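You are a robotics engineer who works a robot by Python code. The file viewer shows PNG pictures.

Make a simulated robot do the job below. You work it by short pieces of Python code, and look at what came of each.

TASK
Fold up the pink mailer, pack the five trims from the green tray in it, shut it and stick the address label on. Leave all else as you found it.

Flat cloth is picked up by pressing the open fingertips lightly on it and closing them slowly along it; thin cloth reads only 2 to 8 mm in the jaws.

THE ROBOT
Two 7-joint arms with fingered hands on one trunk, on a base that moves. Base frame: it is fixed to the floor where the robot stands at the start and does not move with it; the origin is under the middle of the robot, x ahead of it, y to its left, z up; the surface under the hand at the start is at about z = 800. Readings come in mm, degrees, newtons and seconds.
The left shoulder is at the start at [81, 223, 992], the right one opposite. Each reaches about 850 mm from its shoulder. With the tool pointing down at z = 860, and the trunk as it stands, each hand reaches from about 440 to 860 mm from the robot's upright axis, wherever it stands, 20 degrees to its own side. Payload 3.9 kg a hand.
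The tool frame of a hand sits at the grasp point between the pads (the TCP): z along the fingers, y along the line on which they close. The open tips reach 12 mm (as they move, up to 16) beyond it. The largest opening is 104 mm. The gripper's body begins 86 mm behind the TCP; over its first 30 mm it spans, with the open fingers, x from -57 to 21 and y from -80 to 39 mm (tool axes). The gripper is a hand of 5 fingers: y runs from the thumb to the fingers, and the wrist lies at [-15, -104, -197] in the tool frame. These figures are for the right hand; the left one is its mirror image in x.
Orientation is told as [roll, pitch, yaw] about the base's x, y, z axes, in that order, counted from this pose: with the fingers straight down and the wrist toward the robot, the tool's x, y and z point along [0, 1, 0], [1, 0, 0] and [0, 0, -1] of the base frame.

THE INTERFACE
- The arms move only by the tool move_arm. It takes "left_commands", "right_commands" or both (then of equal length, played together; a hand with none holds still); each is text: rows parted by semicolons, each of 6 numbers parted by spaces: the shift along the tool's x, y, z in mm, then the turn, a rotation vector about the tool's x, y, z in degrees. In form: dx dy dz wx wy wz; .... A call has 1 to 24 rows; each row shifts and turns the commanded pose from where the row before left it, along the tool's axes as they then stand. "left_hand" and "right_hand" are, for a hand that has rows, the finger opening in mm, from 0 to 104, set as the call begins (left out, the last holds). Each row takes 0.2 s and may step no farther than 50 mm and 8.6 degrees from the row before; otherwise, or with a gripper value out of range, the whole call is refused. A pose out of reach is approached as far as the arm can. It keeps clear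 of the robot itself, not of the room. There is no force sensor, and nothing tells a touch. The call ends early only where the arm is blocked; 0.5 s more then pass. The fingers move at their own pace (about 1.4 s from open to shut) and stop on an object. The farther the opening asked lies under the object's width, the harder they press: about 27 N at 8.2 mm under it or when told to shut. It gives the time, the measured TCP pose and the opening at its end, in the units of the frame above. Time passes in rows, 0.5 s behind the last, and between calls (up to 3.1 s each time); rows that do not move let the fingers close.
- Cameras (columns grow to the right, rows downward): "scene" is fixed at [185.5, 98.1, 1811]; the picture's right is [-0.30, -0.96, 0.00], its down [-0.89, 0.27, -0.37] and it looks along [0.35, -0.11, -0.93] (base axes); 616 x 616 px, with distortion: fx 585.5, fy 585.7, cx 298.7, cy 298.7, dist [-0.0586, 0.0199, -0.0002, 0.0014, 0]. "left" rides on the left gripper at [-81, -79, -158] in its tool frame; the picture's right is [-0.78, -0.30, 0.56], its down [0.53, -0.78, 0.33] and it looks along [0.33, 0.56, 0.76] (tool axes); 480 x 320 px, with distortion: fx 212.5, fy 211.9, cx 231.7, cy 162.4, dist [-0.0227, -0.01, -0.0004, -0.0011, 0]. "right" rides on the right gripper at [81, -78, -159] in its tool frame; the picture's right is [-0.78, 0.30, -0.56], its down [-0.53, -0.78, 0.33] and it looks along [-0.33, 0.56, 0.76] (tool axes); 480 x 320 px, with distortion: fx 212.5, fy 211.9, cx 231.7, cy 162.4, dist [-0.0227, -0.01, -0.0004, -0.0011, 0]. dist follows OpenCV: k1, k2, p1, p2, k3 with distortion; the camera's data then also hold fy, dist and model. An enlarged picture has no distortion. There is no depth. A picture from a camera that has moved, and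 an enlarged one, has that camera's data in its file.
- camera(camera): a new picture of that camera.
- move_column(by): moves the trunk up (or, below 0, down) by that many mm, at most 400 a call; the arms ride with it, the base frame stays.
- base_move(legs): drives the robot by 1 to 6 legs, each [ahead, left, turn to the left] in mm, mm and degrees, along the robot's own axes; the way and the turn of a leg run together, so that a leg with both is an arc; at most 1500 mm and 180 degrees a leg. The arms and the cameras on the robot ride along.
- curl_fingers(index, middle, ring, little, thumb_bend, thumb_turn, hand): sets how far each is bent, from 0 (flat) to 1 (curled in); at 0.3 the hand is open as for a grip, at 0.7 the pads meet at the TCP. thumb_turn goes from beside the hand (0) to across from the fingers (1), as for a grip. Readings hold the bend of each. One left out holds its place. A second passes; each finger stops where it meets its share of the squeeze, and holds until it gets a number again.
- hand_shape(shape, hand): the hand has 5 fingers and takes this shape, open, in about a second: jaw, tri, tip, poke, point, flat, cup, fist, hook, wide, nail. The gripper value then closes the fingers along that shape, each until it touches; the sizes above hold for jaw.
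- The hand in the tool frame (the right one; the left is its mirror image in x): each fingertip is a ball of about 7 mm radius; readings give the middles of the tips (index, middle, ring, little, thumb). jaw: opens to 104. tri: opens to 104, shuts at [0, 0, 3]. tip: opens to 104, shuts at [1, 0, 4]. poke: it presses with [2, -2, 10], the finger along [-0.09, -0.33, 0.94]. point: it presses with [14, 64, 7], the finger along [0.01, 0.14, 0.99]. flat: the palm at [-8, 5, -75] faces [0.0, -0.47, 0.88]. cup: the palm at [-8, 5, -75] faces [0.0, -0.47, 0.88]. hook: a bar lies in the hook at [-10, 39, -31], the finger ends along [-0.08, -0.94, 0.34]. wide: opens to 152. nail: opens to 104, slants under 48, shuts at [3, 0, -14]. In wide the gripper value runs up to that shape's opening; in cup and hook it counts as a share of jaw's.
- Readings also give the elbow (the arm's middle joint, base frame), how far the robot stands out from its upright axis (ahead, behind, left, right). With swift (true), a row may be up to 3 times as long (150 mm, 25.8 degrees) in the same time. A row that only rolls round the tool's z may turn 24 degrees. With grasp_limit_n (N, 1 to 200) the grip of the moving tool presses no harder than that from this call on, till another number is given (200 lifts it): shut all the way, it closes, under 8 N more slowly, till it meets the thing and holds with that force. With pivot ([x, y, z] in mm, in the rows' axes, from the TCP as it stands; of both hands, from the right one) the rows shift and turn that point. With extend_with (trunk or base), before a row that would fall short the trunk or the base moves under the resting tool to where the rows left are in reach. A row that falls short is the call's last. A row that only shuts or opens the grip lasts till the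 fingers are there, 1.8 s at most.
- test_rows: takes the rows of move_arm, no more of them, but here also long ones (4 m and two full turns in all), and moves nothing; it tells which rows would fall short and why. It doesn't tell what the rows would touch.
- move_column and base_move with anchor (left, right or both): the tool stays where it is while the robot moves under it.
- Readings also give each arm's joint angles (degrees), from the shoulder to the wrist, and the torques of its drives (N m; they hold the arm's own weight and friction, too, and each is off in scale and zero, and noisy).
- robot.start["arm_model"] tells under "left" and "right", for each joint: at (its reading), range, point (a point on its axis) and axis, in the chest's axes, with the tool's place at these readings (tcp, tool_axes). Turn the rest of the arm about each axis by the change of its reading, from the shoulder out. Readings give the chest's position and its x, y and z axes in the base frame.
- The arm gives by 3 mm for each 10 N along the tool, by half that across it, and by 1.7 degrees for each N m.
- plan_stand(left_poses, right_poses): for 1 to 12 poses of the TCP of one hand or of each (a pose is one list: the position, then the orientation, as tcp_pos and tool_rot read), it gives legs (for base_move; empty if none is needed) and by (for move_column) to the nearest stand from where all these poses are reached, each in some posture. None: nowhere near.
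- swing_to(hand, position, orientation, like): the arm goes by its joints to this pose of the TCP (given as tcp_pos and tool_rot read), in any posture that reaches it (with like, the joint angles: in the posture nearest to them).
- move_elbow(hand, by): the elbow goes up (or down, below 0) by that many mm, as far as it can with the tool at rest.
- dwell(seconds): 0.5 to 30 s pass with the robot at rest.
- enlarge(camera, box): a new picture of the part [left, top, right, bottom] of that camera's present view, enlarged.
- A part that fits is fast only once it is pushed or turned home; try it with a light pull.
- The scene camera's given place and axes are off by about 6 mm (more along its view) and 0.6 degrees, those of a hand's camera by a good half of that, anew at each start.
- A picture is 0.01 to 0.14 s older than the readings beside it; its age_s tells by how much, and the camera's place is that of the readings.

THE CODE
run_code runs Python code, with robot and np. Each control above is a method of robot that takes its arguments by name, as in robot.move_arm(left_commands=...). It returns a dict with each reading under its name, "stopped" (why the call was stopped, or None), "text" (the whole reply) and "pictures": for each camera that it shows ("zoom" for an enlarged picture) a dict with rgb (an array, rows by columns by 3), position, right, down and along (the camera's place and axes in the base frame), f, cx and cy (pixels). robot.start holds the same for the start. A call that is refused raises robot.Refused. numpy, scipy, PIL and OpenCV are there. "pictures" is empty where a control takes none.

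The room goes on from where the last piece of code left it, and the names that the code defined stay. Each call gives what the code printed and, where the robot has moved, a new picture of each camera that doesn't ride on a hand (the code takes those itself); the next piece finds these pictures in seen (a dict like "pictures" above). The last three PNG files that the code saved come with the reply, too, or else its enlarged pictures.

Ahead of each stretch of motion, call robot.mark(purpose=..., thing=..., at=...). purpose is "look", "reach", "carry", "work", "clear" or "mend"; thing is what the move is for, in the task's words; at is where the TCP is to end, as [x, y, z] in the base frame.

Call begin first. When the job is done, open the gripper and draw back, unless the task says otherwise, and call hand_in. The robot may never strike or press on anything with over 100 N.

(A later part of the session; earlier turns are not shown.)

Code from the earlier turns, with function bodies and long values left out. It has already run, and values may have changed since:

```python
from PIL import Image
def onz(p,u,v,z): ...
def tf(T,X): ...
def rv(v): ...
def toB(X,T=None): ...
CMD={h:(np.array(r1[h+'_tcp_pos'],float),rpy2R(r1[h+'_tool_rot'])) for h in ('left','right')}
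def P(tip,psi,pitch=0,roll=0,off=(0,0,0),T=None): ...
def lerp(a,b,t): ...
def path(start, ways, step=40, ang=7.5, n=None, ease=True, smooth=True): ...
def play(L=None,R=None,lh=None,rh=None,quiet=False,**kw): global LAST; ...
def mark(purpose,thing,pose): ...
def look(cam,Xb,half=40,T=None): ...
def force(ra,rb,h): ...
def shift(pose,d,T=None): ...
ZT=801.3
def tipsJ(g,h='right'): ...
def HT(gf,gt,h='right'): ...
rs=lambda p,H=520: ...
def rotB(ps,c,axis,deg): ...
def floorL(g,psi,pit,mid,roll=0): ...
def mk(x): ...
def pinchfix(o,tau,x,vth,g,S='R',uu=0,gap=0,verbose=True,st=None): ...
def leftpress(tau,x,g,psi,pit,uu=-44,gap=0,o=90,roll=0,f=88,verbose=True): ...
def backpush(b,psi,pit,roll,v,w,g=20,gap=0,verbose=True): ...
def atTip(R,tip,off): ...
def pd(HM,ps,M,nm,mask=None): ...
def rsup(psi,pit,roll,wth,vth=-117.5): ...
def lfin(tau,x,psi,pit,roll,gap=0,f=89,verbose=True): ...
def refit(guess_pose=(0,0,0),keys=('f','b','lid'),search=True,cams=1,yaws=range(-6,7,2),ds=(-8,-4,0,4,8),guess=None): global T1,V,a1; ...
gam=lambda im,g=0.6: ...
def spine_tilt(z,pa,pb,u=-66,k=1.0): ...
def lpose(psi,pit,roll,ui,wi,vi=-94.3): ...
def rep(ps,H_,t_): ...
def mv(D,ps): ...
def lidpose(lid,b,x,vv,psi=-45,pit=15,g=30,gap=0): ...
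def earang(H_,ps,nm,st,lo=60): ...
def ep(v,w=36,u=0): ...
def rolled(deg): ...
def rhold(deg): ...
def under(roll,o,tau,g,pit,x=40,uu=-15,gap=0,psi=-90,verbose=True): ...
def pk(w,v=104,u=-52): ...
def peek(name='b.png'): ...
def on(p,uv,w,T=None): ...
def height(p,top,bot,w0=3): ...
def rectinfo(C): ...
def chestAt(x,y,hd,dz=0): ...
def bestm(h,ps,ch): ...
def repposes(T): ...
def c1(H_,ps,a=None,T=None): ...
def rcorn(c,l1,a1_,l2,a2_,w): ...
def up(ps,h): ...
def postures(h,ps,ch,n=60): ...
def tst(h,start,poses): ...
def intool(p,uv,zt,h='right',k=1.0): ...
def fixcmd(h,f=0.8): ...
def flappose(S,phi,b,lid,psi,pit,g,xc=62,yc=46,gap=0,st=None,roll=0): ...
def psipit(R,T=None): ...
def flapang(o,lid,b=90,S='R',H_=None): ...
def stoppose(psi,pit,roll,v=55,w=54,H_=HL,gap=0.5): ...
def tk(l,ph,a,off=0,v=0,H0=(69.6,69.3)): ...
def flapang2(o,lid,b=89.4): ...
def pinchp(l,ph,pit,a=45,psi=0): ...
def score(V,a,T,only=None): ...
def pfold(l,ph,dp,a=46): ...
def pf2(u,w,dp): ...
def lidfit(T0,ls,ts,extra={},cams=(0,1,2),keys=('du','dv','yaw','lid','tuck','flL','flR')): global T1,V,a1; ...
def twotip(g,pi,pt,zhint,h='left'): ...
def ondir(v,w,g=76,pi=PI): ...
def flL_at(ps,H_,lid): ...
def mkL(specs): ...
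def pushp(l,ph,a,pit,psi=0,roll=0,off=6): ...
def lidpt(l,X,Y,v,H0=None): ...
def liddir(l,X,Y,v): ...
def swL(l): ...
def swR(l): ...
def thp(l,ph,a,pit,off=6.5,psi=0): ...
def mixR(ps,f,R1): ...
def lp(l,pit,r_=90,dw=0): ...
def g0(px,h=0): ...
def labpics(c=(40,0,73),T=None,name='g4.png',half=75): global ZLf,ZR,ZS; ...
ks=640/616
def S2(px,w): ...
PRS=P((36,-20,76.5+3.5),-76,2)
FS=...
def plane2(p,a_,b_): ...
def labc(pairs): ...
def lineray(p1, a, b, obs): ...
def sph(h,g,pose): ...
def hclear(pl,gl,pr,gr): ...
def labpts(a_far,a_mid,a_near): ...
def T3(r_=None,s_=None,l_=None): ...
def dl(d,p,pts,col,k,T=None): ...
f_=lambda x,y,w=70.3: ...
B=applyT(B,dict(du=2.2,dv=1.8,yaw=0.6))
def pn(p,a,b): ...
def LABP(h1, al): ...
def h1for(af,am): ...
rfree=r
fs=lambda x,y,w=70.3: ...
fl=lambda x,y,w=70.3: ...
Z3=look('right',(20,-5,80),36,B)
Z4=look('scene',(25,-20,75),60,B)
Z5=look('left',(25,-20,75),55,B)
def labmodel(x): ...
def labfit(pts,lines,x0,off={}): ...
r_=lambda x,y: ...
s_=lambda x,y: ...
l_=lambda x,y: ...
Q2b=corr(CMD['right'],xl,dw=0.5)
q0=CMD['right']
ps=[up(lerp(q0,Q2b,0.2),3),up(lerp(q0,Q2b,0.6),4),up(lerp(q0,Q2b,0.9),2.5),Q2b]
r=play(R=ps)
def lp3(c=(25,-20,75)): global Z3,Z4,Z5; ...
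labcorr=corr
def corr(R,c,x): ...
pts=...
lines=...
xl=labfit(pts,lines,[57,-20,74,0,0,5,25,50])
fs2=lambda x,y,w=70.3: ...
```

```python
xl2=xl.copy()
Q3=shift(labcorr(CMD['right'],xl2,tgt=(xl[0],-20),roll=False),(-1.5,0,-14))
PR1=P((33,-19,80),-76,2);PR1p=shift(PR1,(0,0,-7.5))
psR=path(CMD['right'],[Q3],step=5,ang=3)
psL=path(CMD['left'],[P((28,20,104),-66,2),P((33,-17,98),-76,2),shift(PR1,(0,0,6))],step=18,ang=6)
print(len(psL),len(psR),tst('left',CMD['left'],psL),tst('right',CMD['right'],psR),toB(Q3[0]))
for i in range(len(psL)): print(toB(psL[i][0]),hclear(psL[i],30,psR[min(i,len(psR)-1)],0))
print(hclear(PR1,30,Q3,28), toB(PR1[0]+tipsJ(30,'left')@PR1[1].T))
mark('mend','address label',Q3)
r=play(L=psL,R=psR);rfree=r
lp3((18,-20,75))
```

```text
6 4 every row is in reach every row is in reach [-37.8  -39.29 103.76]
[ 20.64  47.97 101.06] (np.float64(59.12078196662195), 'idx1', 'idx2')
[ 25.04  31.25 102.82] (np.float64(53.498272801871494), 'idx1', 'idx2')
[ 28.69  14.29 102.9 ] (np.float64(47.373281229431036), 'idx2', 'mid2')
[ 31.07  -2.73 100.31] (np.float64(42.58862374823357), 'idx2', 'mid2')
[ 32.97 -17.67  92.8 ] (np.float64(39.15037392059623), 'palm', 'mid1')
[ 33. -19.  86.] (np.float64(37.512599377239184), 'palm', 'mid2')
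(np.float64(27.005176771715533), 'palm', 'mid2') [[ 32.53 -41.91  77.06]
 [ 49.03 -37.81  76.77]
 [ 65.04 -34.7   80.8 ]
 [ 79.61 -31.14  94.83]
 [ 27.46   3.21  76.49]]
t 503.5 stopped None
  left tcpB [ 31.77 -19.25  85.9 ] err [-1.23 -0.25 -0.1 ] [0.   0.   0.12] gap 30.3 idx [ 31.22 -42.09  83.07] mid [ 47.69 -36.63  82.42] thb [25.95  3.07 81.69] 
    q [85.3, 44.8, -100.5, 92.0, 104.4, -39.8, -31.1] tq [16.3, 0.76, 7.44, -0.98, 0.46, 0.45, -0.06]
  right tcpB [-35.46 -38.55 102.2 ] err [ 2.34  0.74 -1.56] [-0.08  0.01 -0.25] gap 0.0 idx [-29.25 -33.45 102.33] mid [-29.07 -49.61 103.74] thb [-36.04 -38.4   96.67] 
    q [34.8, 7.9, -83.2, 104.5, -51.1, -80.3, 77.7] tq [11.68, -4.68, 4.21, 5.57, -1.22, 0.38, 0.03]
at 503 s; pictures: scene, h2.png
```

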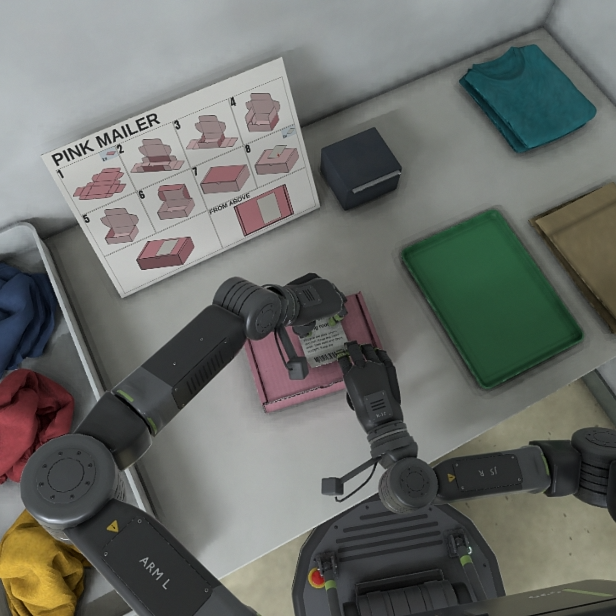

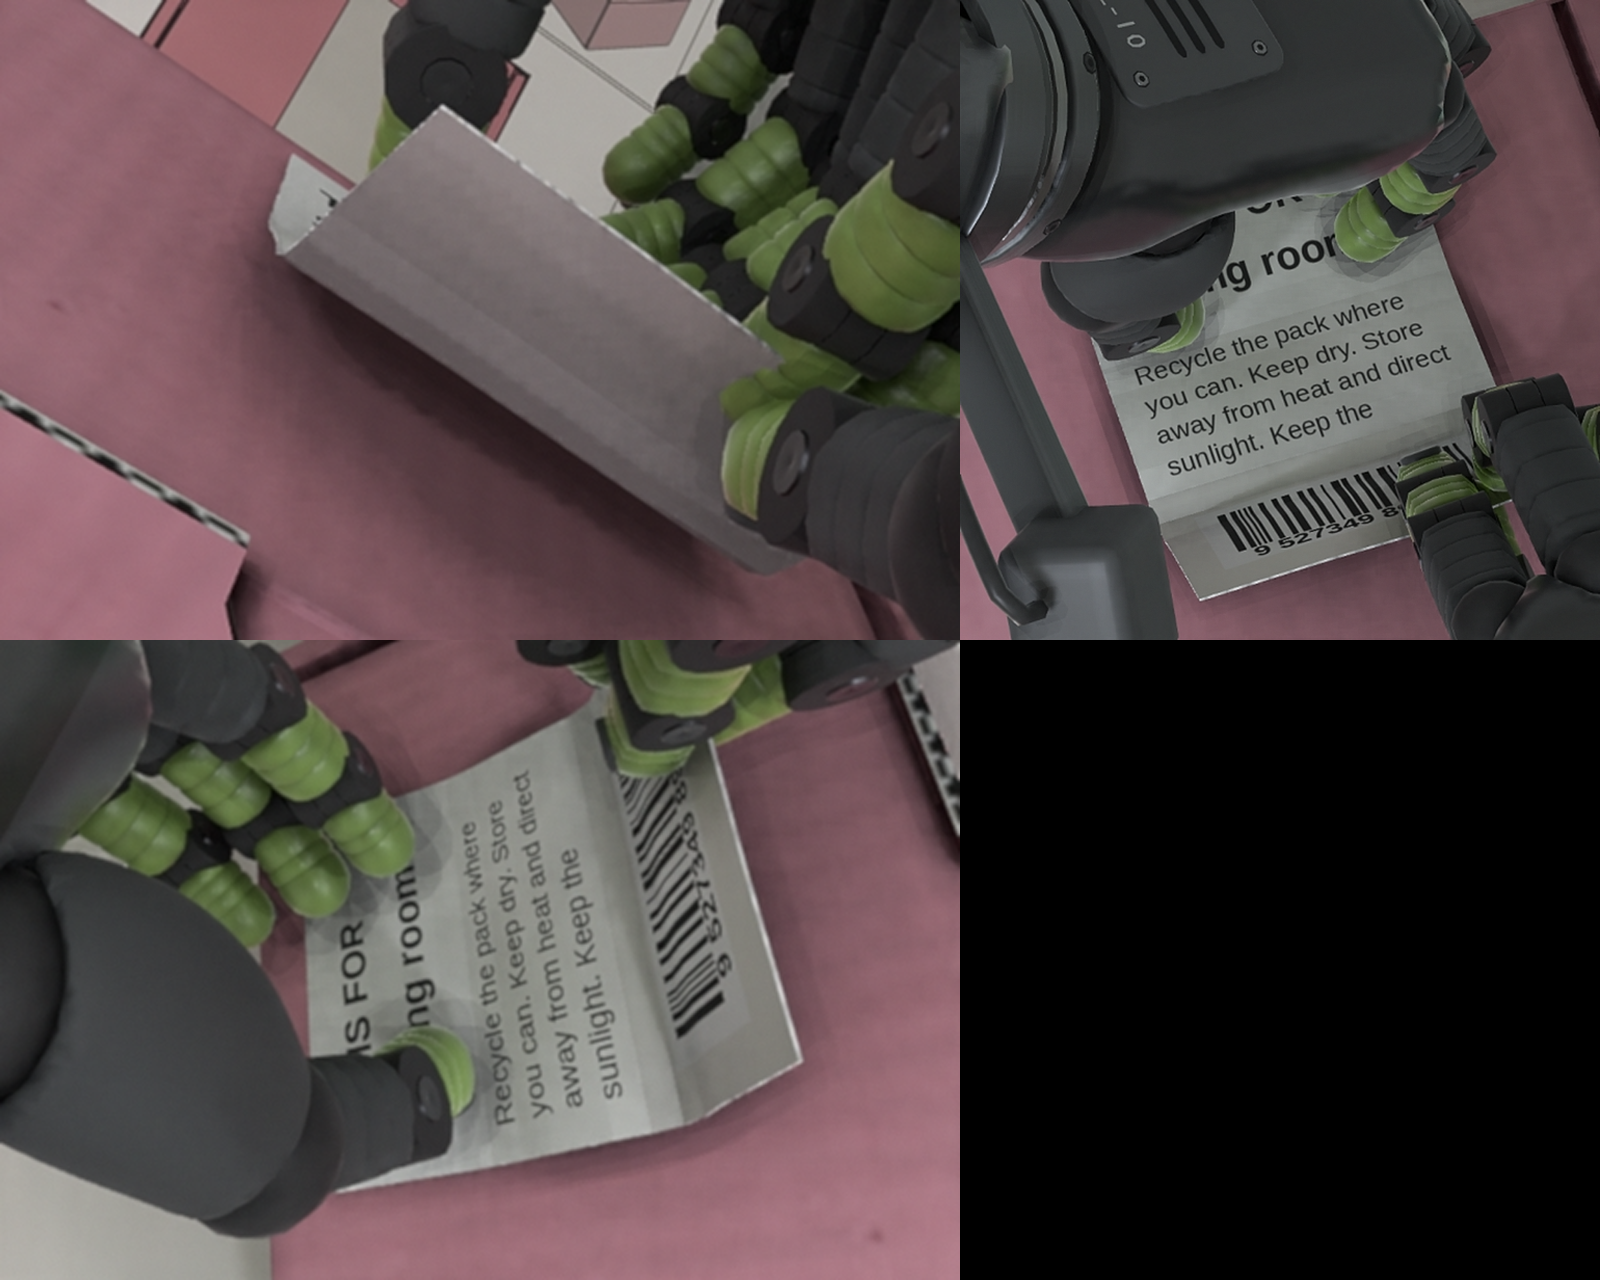

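```python
pts=[(Z3,'L0',r_(291,154)),(Z3,'L3',r_(441,104)),(Z4,'L3',s_(1199,601)),(Z5,'L3',l_(802,1061))]
lines=[(Z5,'L0','R0',l_(306,940)),(Z5,'L0','R0',l_(309,1050)),(Z4,'L3','R3',s_(1405,541)),(Z3,'L3','R3',r_(740,325)),(Z5,'L3','R3',l_(715,750)),
 (Z4,'R0','R1',s_(1441,240)),(Z4,'R1','R2',s_(1485,360)),(Z4,'L1','L2',s_(1125,445)),(Z5,'R0','R1',l_(405,796)),(Z5,'R1','R2',l_(540,732)),(Z5,'L1','L2',l_(620,1137)),(Z5,'L0','L1',l_(400,1180)),(Z3,'L2','L3',r_(380,162))]
xl=labfit(pts,lines,[57,-20,72,0,0,0,18,47]);print(labmodel(xl))
fl2=lambda x,y,w=70.3: toB(onz(Z5,x/2,(y-640)/2,ZT+w))
print('hinge(left cam)',fl2(271,1260),'far edge',fl2(309,1050),fl2(306,940))
```

```text
fit [ 60.74 -20.83  70.85  -0.33   2.58   6.51   9.11  45.5 ] rms 1.18
(array([[ 60.96,  17.13,  72.56],
       [ 23.2 ,  17.16,  76.87],
       [-14.32,  17.1 ,  82.87],
       [-40.96,  16.03, 109.95]]), array([[ 60.52, -58.79,  69.14],
       [ 22.76, -58.76,  73.44],
       [-14.76, -58.82,  79.45],
       [-41.4 , -59.89, 106.52]]))
hinge(left cam) [73.09 25.29 70.3 ] far edge [ 61.56 -12.3   70.3 ] [ 60.92 -35.52  70.3 ]
at 503 s; pictures: none, as the robot has not moved
```

```python
PR1=P((35,-19,80),-76,2);PR1p=shift(PR1,(0,0,-8))
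Q3b=shift(Q3,(-1.5,0,-1))
mark('work','address label',PR1p)
r=play(L=[shift(PR1,(0,0,2)),shift(PR1,(0,0,-2)),shift(PR1,(0,0,-5.5)),PR1p],R=[Q3b],quiet=True)
print('FL',force(rfree,r,'left'),'FR',force(rfree,r,'right'))
mark('clear','address label',Q3b)
r=play(R=[Q3b,Q3b,Q3b],rh=30)
print('FL',force(rfree,r,'left'),'FR',force(rfree,r,'right'),r['right_fingertips'])
lp3((-5,-20,75))
```

```text
FL [-2.13  3.68 18.6 ] FR [ 4.4   1.72 -0.76]
t 507.7 stopped None
  right tcpB [-38.26 -40.15 100.8 ] err [ 1.04 -0.86 -1.96] [-0.06 -0.19 -0.35] gap 30.3 idx [-20.31 -33.09 115.17] mid [-21.06 -50.3  115.55] thb [-50.84 -41.27  80.99] 
    q [34.6, 8.0, -83.3, 104.3, -51.4, -80.1, 78.0] tq [11.6, -3.92, 4.32, 6.16, -1.15, 0.36, -0.03]
FL [-4.22  3.16 18.53] FR [ 1.31  0.52 -0.23] [[6.2, 22.8, 4.5], [-11.0, 21.9, 4.0], [-27.0, 21.7, -1.0], [-43.0, 24.0, -12.5], [-0.1, -23.3, 3.0]]
at 508 s; pictures: scene, h2.png
```

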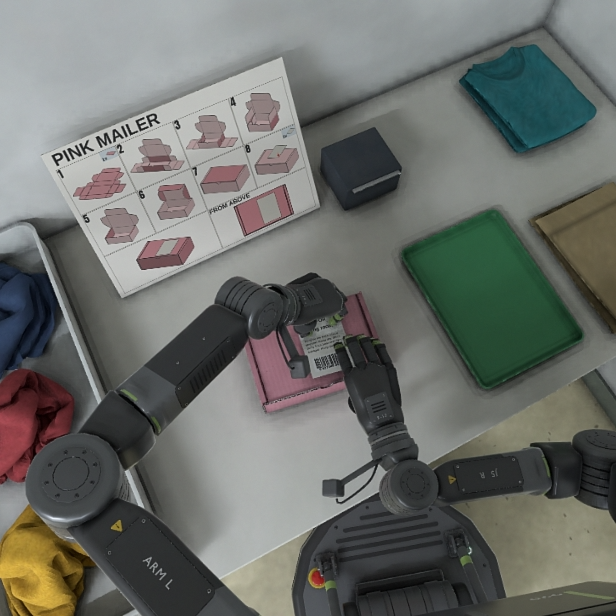

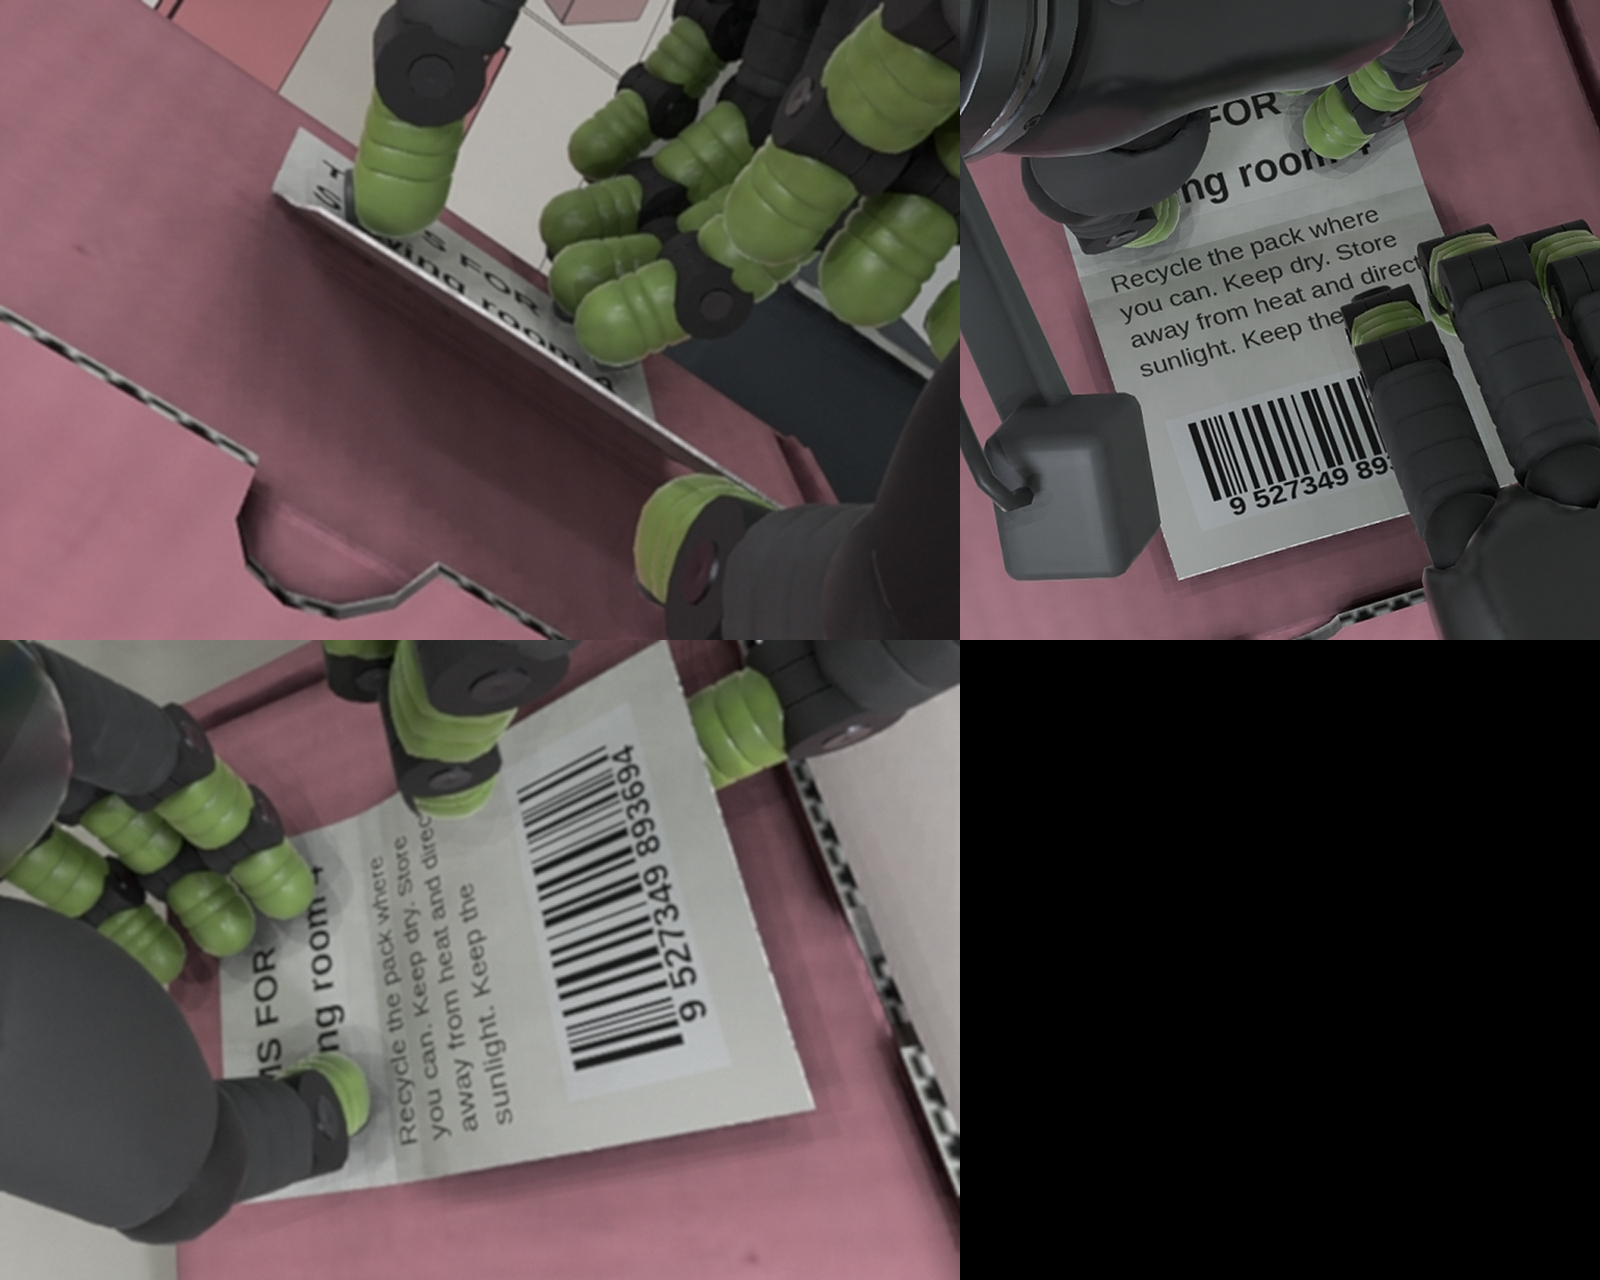

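```python
RB=P((-135,-50,112),0,54,0)
ps=path(CMD['right'],[shift(Q3b,(-24,0,1)),shift(Q3b,(-55,-3,5)),RB],step=20,ang=4)
print(len(ps),tst('right',CMD['right'],ps))
mark('clear','address label',RB)
r=play(R=ps)
print('FL',force(rfree,r,'left'))
lp3((-5,-20,72))
```

```text
6 every row is in reach
t 509.4 stopped None
  right tcpB [-135.68  -49.71  111.1 ] err [-0.68  0.29 -0.9 ] [-0.17 -0.4  -0.23] gap 30.3 idx [-118.72  -43.53  127.  ] mid [-119.72  -60.73  126.61] thb [-146.8   -49.83   90.41] 
    q [26.6, 11.2, -92.2, 115.4, -66.1, -90.1, 77.9] tq [7.2, -4.23, 3.05, 6.43, -1.25, 0.18, -0.02]
FL [-3.62  2.25 16.85]
at 509 s; pictures: scene, h2.png
```

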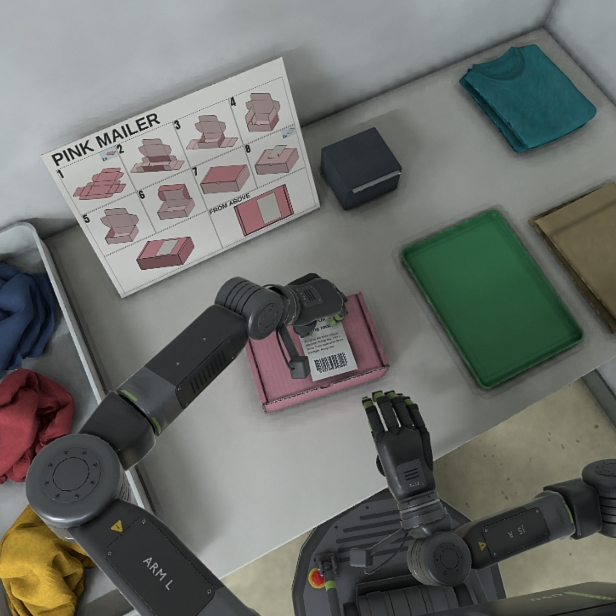

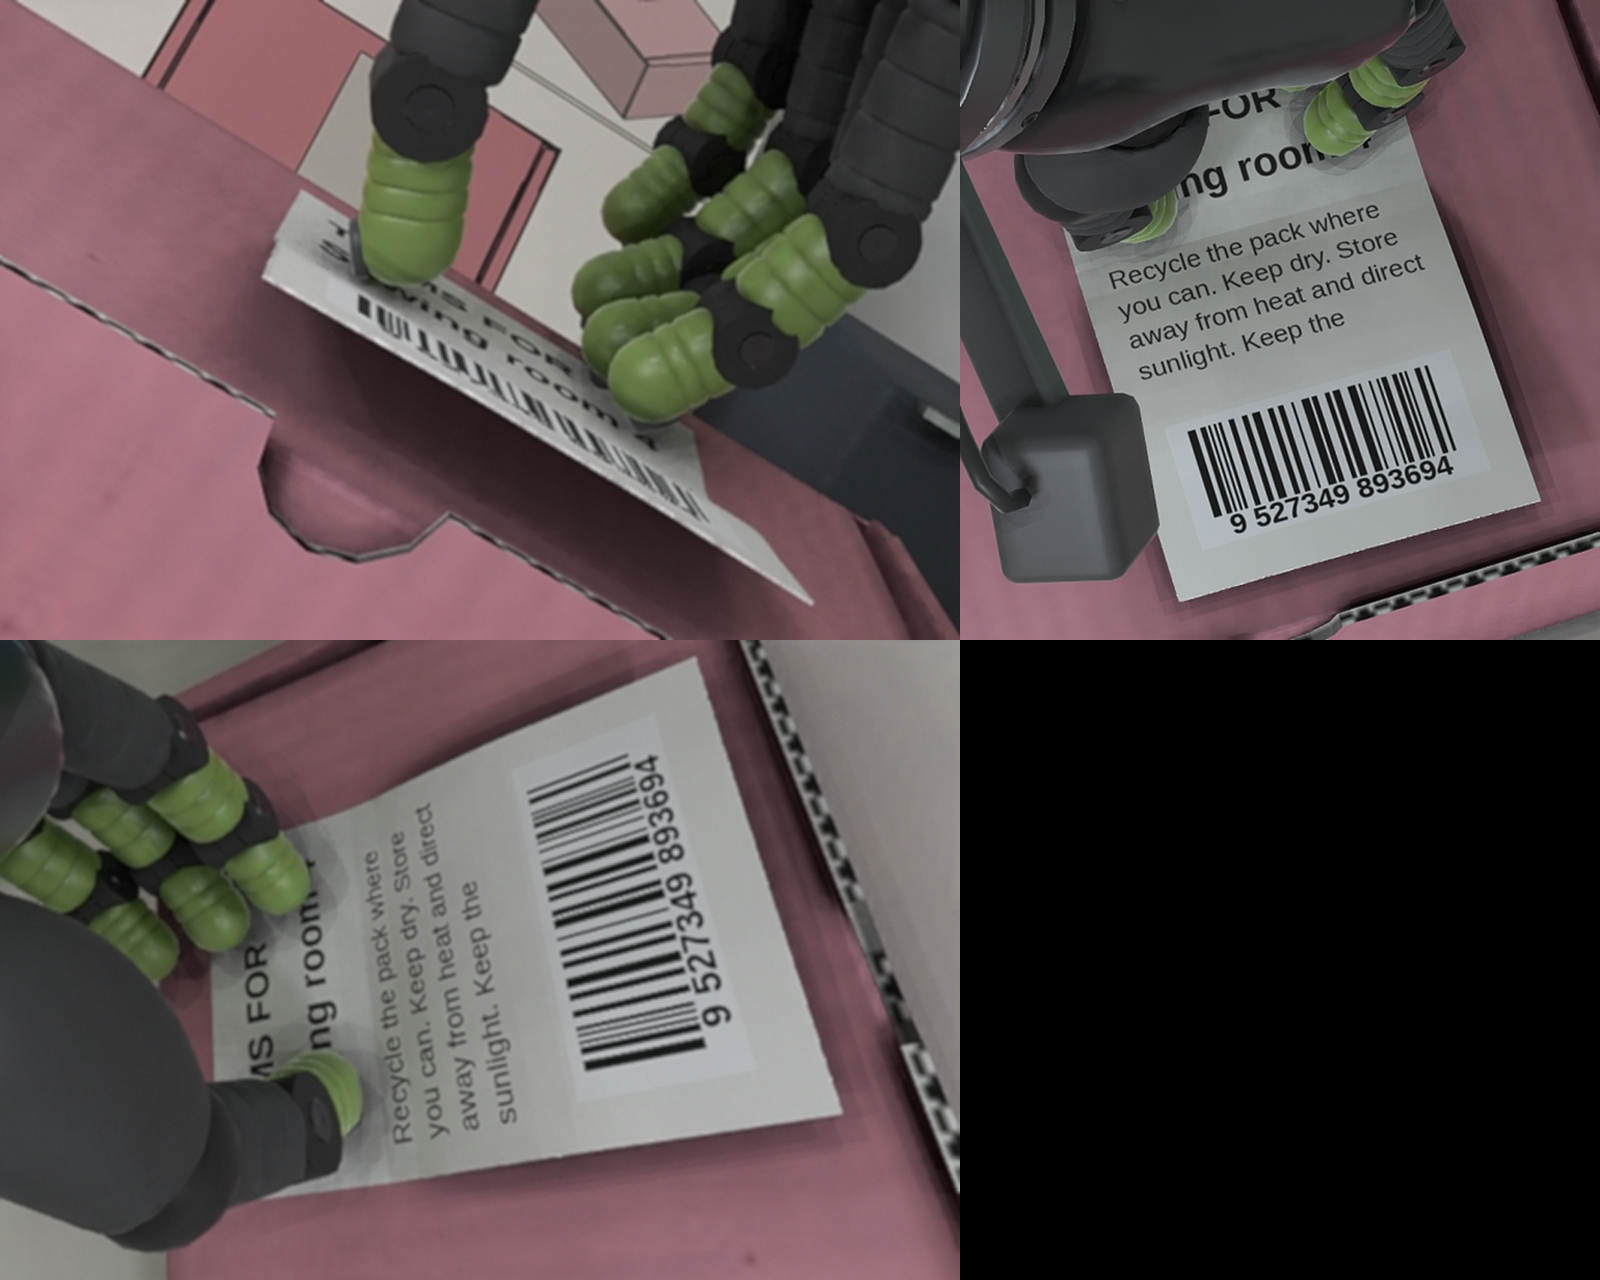

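```python
def dab(u,w_lid,v=-19,dep=8): 
    c=P((u,v,w_lid+10.6),-76,2);return c,shift(c,(0,0,-dep))
D2,D2p=dab(-3,67.3)
ps=[shift(PR1,(0,0,1)),shift(PR1,(-2,0,11)),shift(PR1,(-16,0,18)),shift(D2,(5,0,19)),shift(D2,(0,0,10)),shift(D2,(0,0,2)),shift(D2,(0,0,-4)),D2p,D2p,D2p]
print(tst('left',CMD['left'],ps),hclear(D2p,30,RB,30))
mark('work','address label',D2p)
r=play(L=ps)
print('FL',force(rfree,r,'left'))
lp3((-5,-20,72))
```

```text
every row is in reach (np.float64(88.27837413593238), 'cam', 'idx1')
t 512.0 stopped None
  left tcpB [ -4.43 -20.5   79.  ] err [-1.43 -1.5   9.1 ] [0.61 0.05 0.32] gap 32.8 idx [ -4.9  -43.3   75.93] mid [ 11.54 -37.78  75.32] thb [-11.5    1.97  75.42] 
    q [86.4, 47.1, -104.2, 99.8, 97.7, -36.3, -22.7] tq [7.34, 0.2, 2.15, -1.63, -0.53, -0.12, -0.25]
FL [-3.72  5.44 20.57]
at 512 s; pictures: scene, h2.png
```

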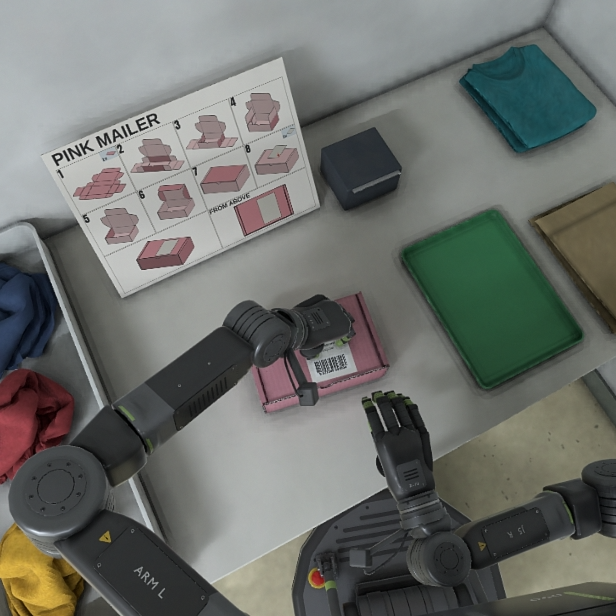

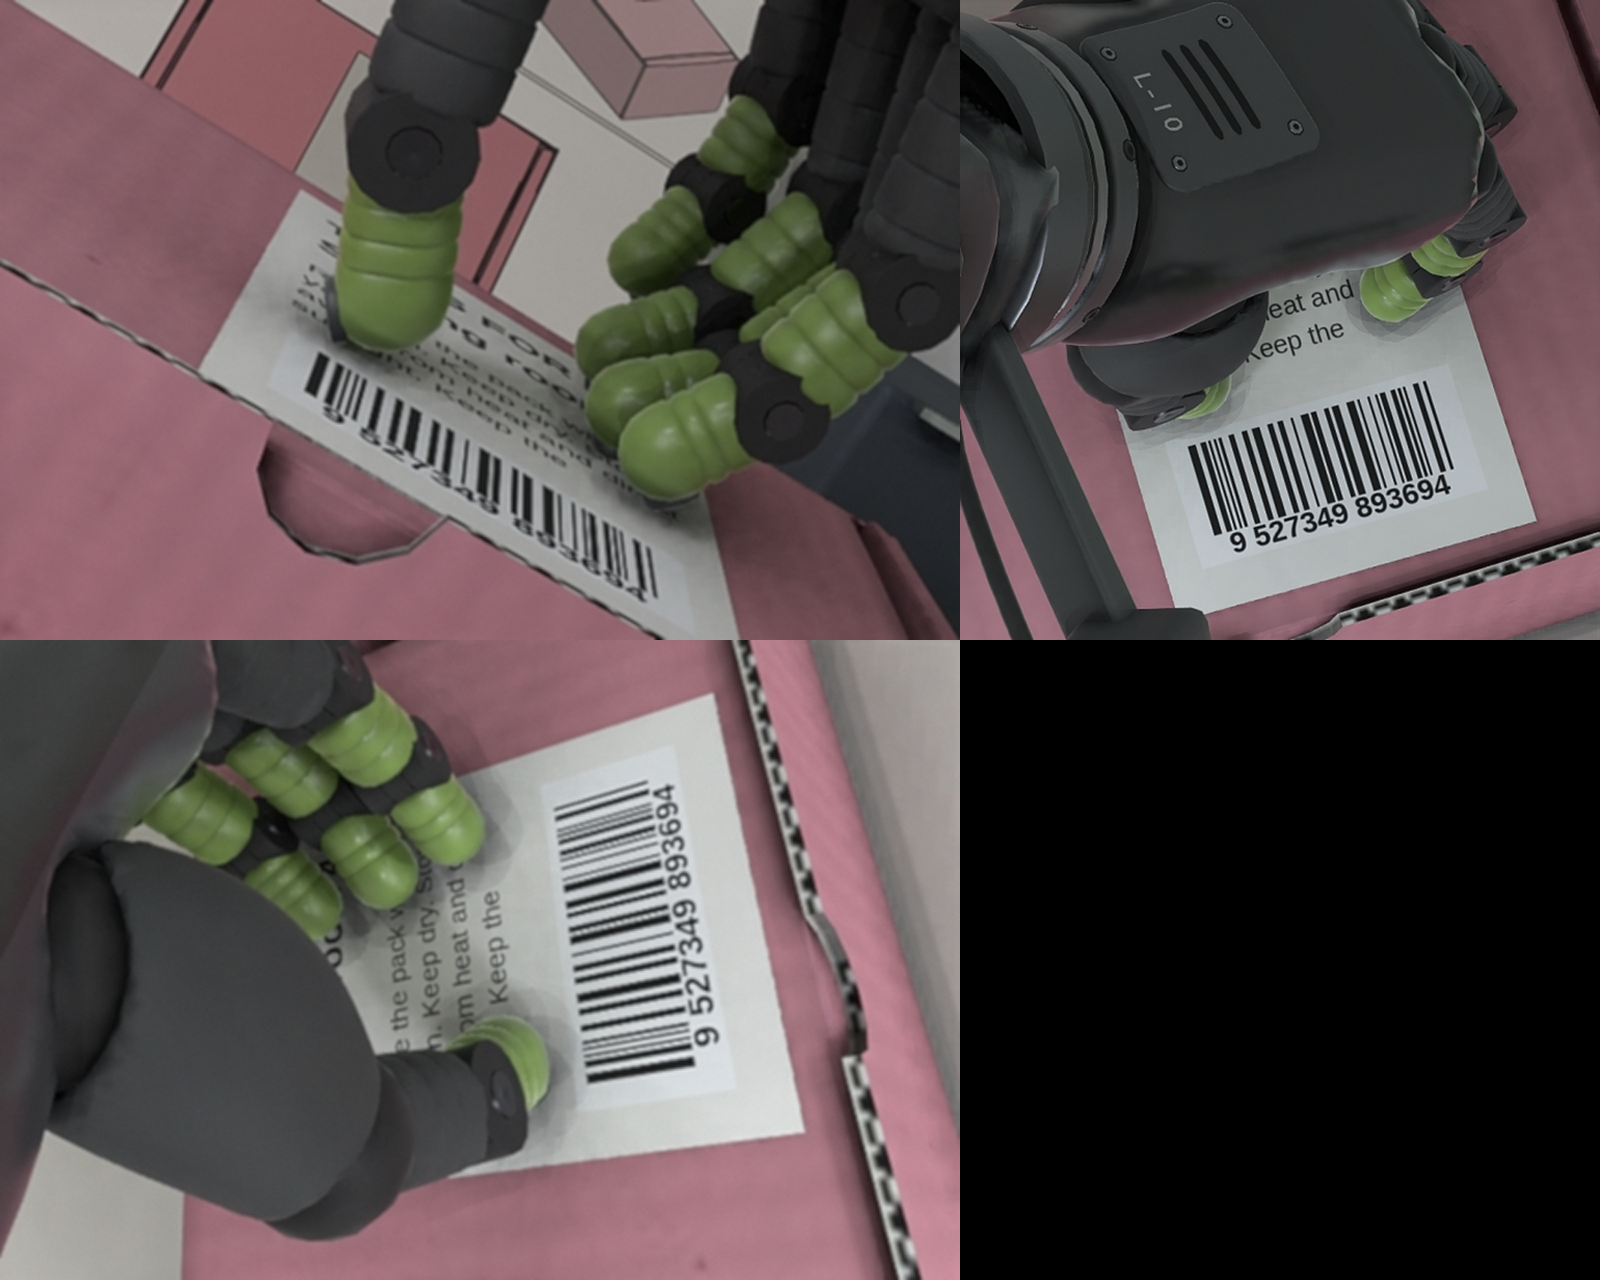

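```python
D3,D3p=dab(-39,66.0,dep=7)
ps=[shift(D2,(0,0,1)),shift(D2,(-2,0,9)),shift(D2,(-18,0,13)),shift(D3,(2,0,10)),shift(D3,(0,0,2)),shift(D3,(0,0,-3.5)),D3p,D3p,D3p]
print(tst('left',CMD['left'],ps),hclear(D3p,30,RB,30))
mark('work','address label',D3p)
r=play(L=ps)
print('FL',force(rfree,r,'left'))
lp3((-5,-20,72))
```

```text
every row is in reach (np.float64(54.25524898451796), 'palm', 'mid2')
t 514.0 stopped None
  left tcpB [-40.33 -17.75  78.5 ] err [-1.33  1.25  8.9 ] [ 0.63 -0.05  0.32] gap 34.0 idx [-40.79 -40.55  75.41] mid [-24.35 -35.03  74.84] thb [-46.73   5.33  75.91] 
    q [87.9, 50.0, -107.1, 108.2, 90.0, -34.1, -13.8] tq [5.89, 0.07, 1.64, -1.45, -0.34, -0.22, -0.26]
FL [-3.29  7.91 24.25]
at 514 s; pictures: scene, h2.png
```

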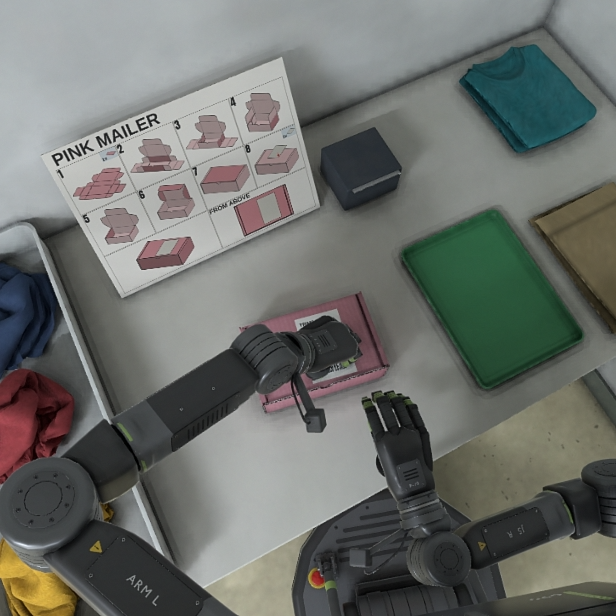

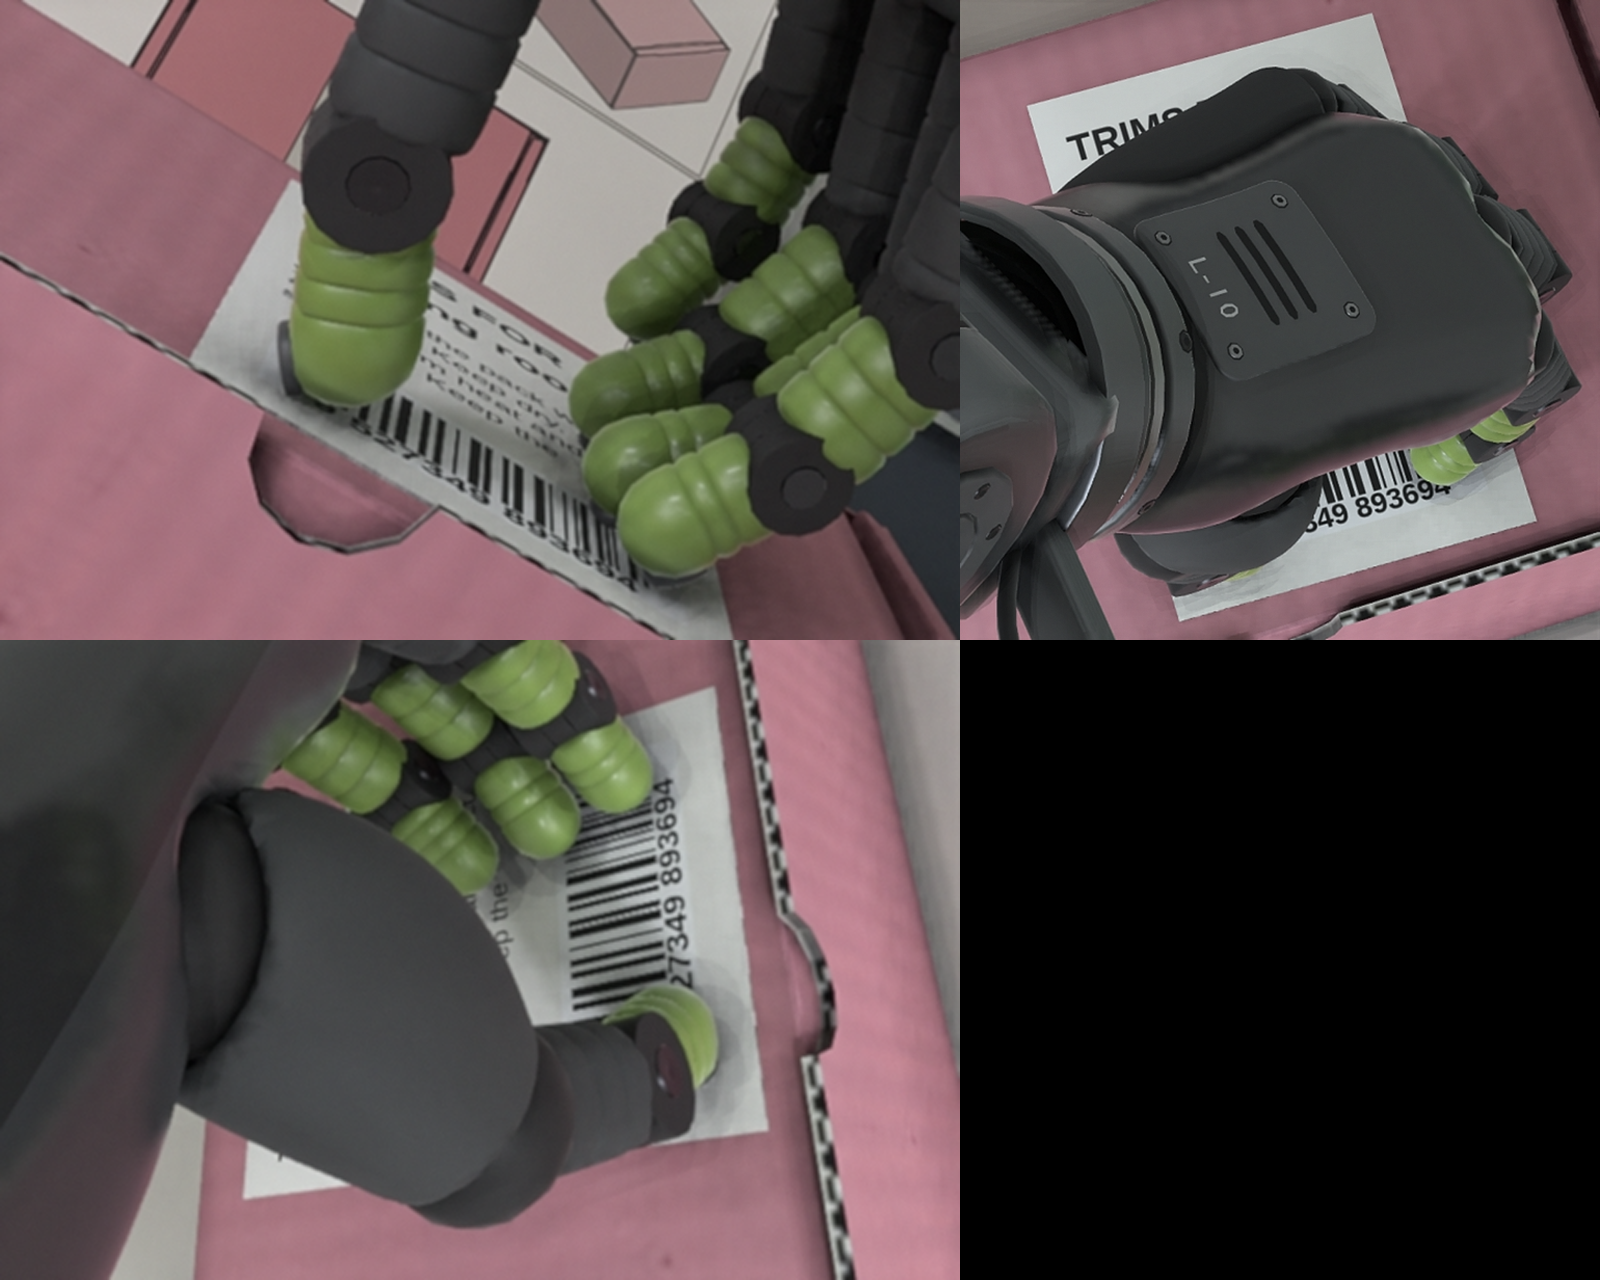

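```python
LE=P((-50,165,190),-50,8)
ps1=[shift(D3,(0,0,2)),shift(D3,(0,1,16))]
ps2=path(ps1[-1],[P((-42,20,135),-70,3),LE],step=38,ang=7)
print(tst('left',CMD['left'],ps1+ps2))
mark('clear','pink mailer',LE)
r=play(L=ps1+ps2)
Z3=look('right',(0,-15,68),62,B);Z4=look('scene',(0,0,60),135,B);Z5=look('left',(0,-10,60),110,B)
Image.fromarray(np.vstack([rs(Z3['rgb'],700),rs(Z5['rgb'],700)])).save('h1.png')
Image.fromarray(rs(Z4['rgb'],1232)).save('h2.png')
```

```text
every row is in reach
t 516.9 stopped None
  left tcpB [-50.47 164.07 189.4 ] err [-0.47 -0.93 -0.6 ] [-0.01 -0.14  0.23] gap 30.3 idx [-40.8  143.19 188.91] mid [-28.36 155.28 188.16] thb [-64.32 180.29 183.13] 
    q [98.2, 88.5, -100.2, 123.0, 95.9, -42.4, -11.2] tq [6.46, -1.2, 7.25, -1.36, 0.27, 0.75, -0.04]
at 517 s; pictures: scene, h1.png, h2.png
```

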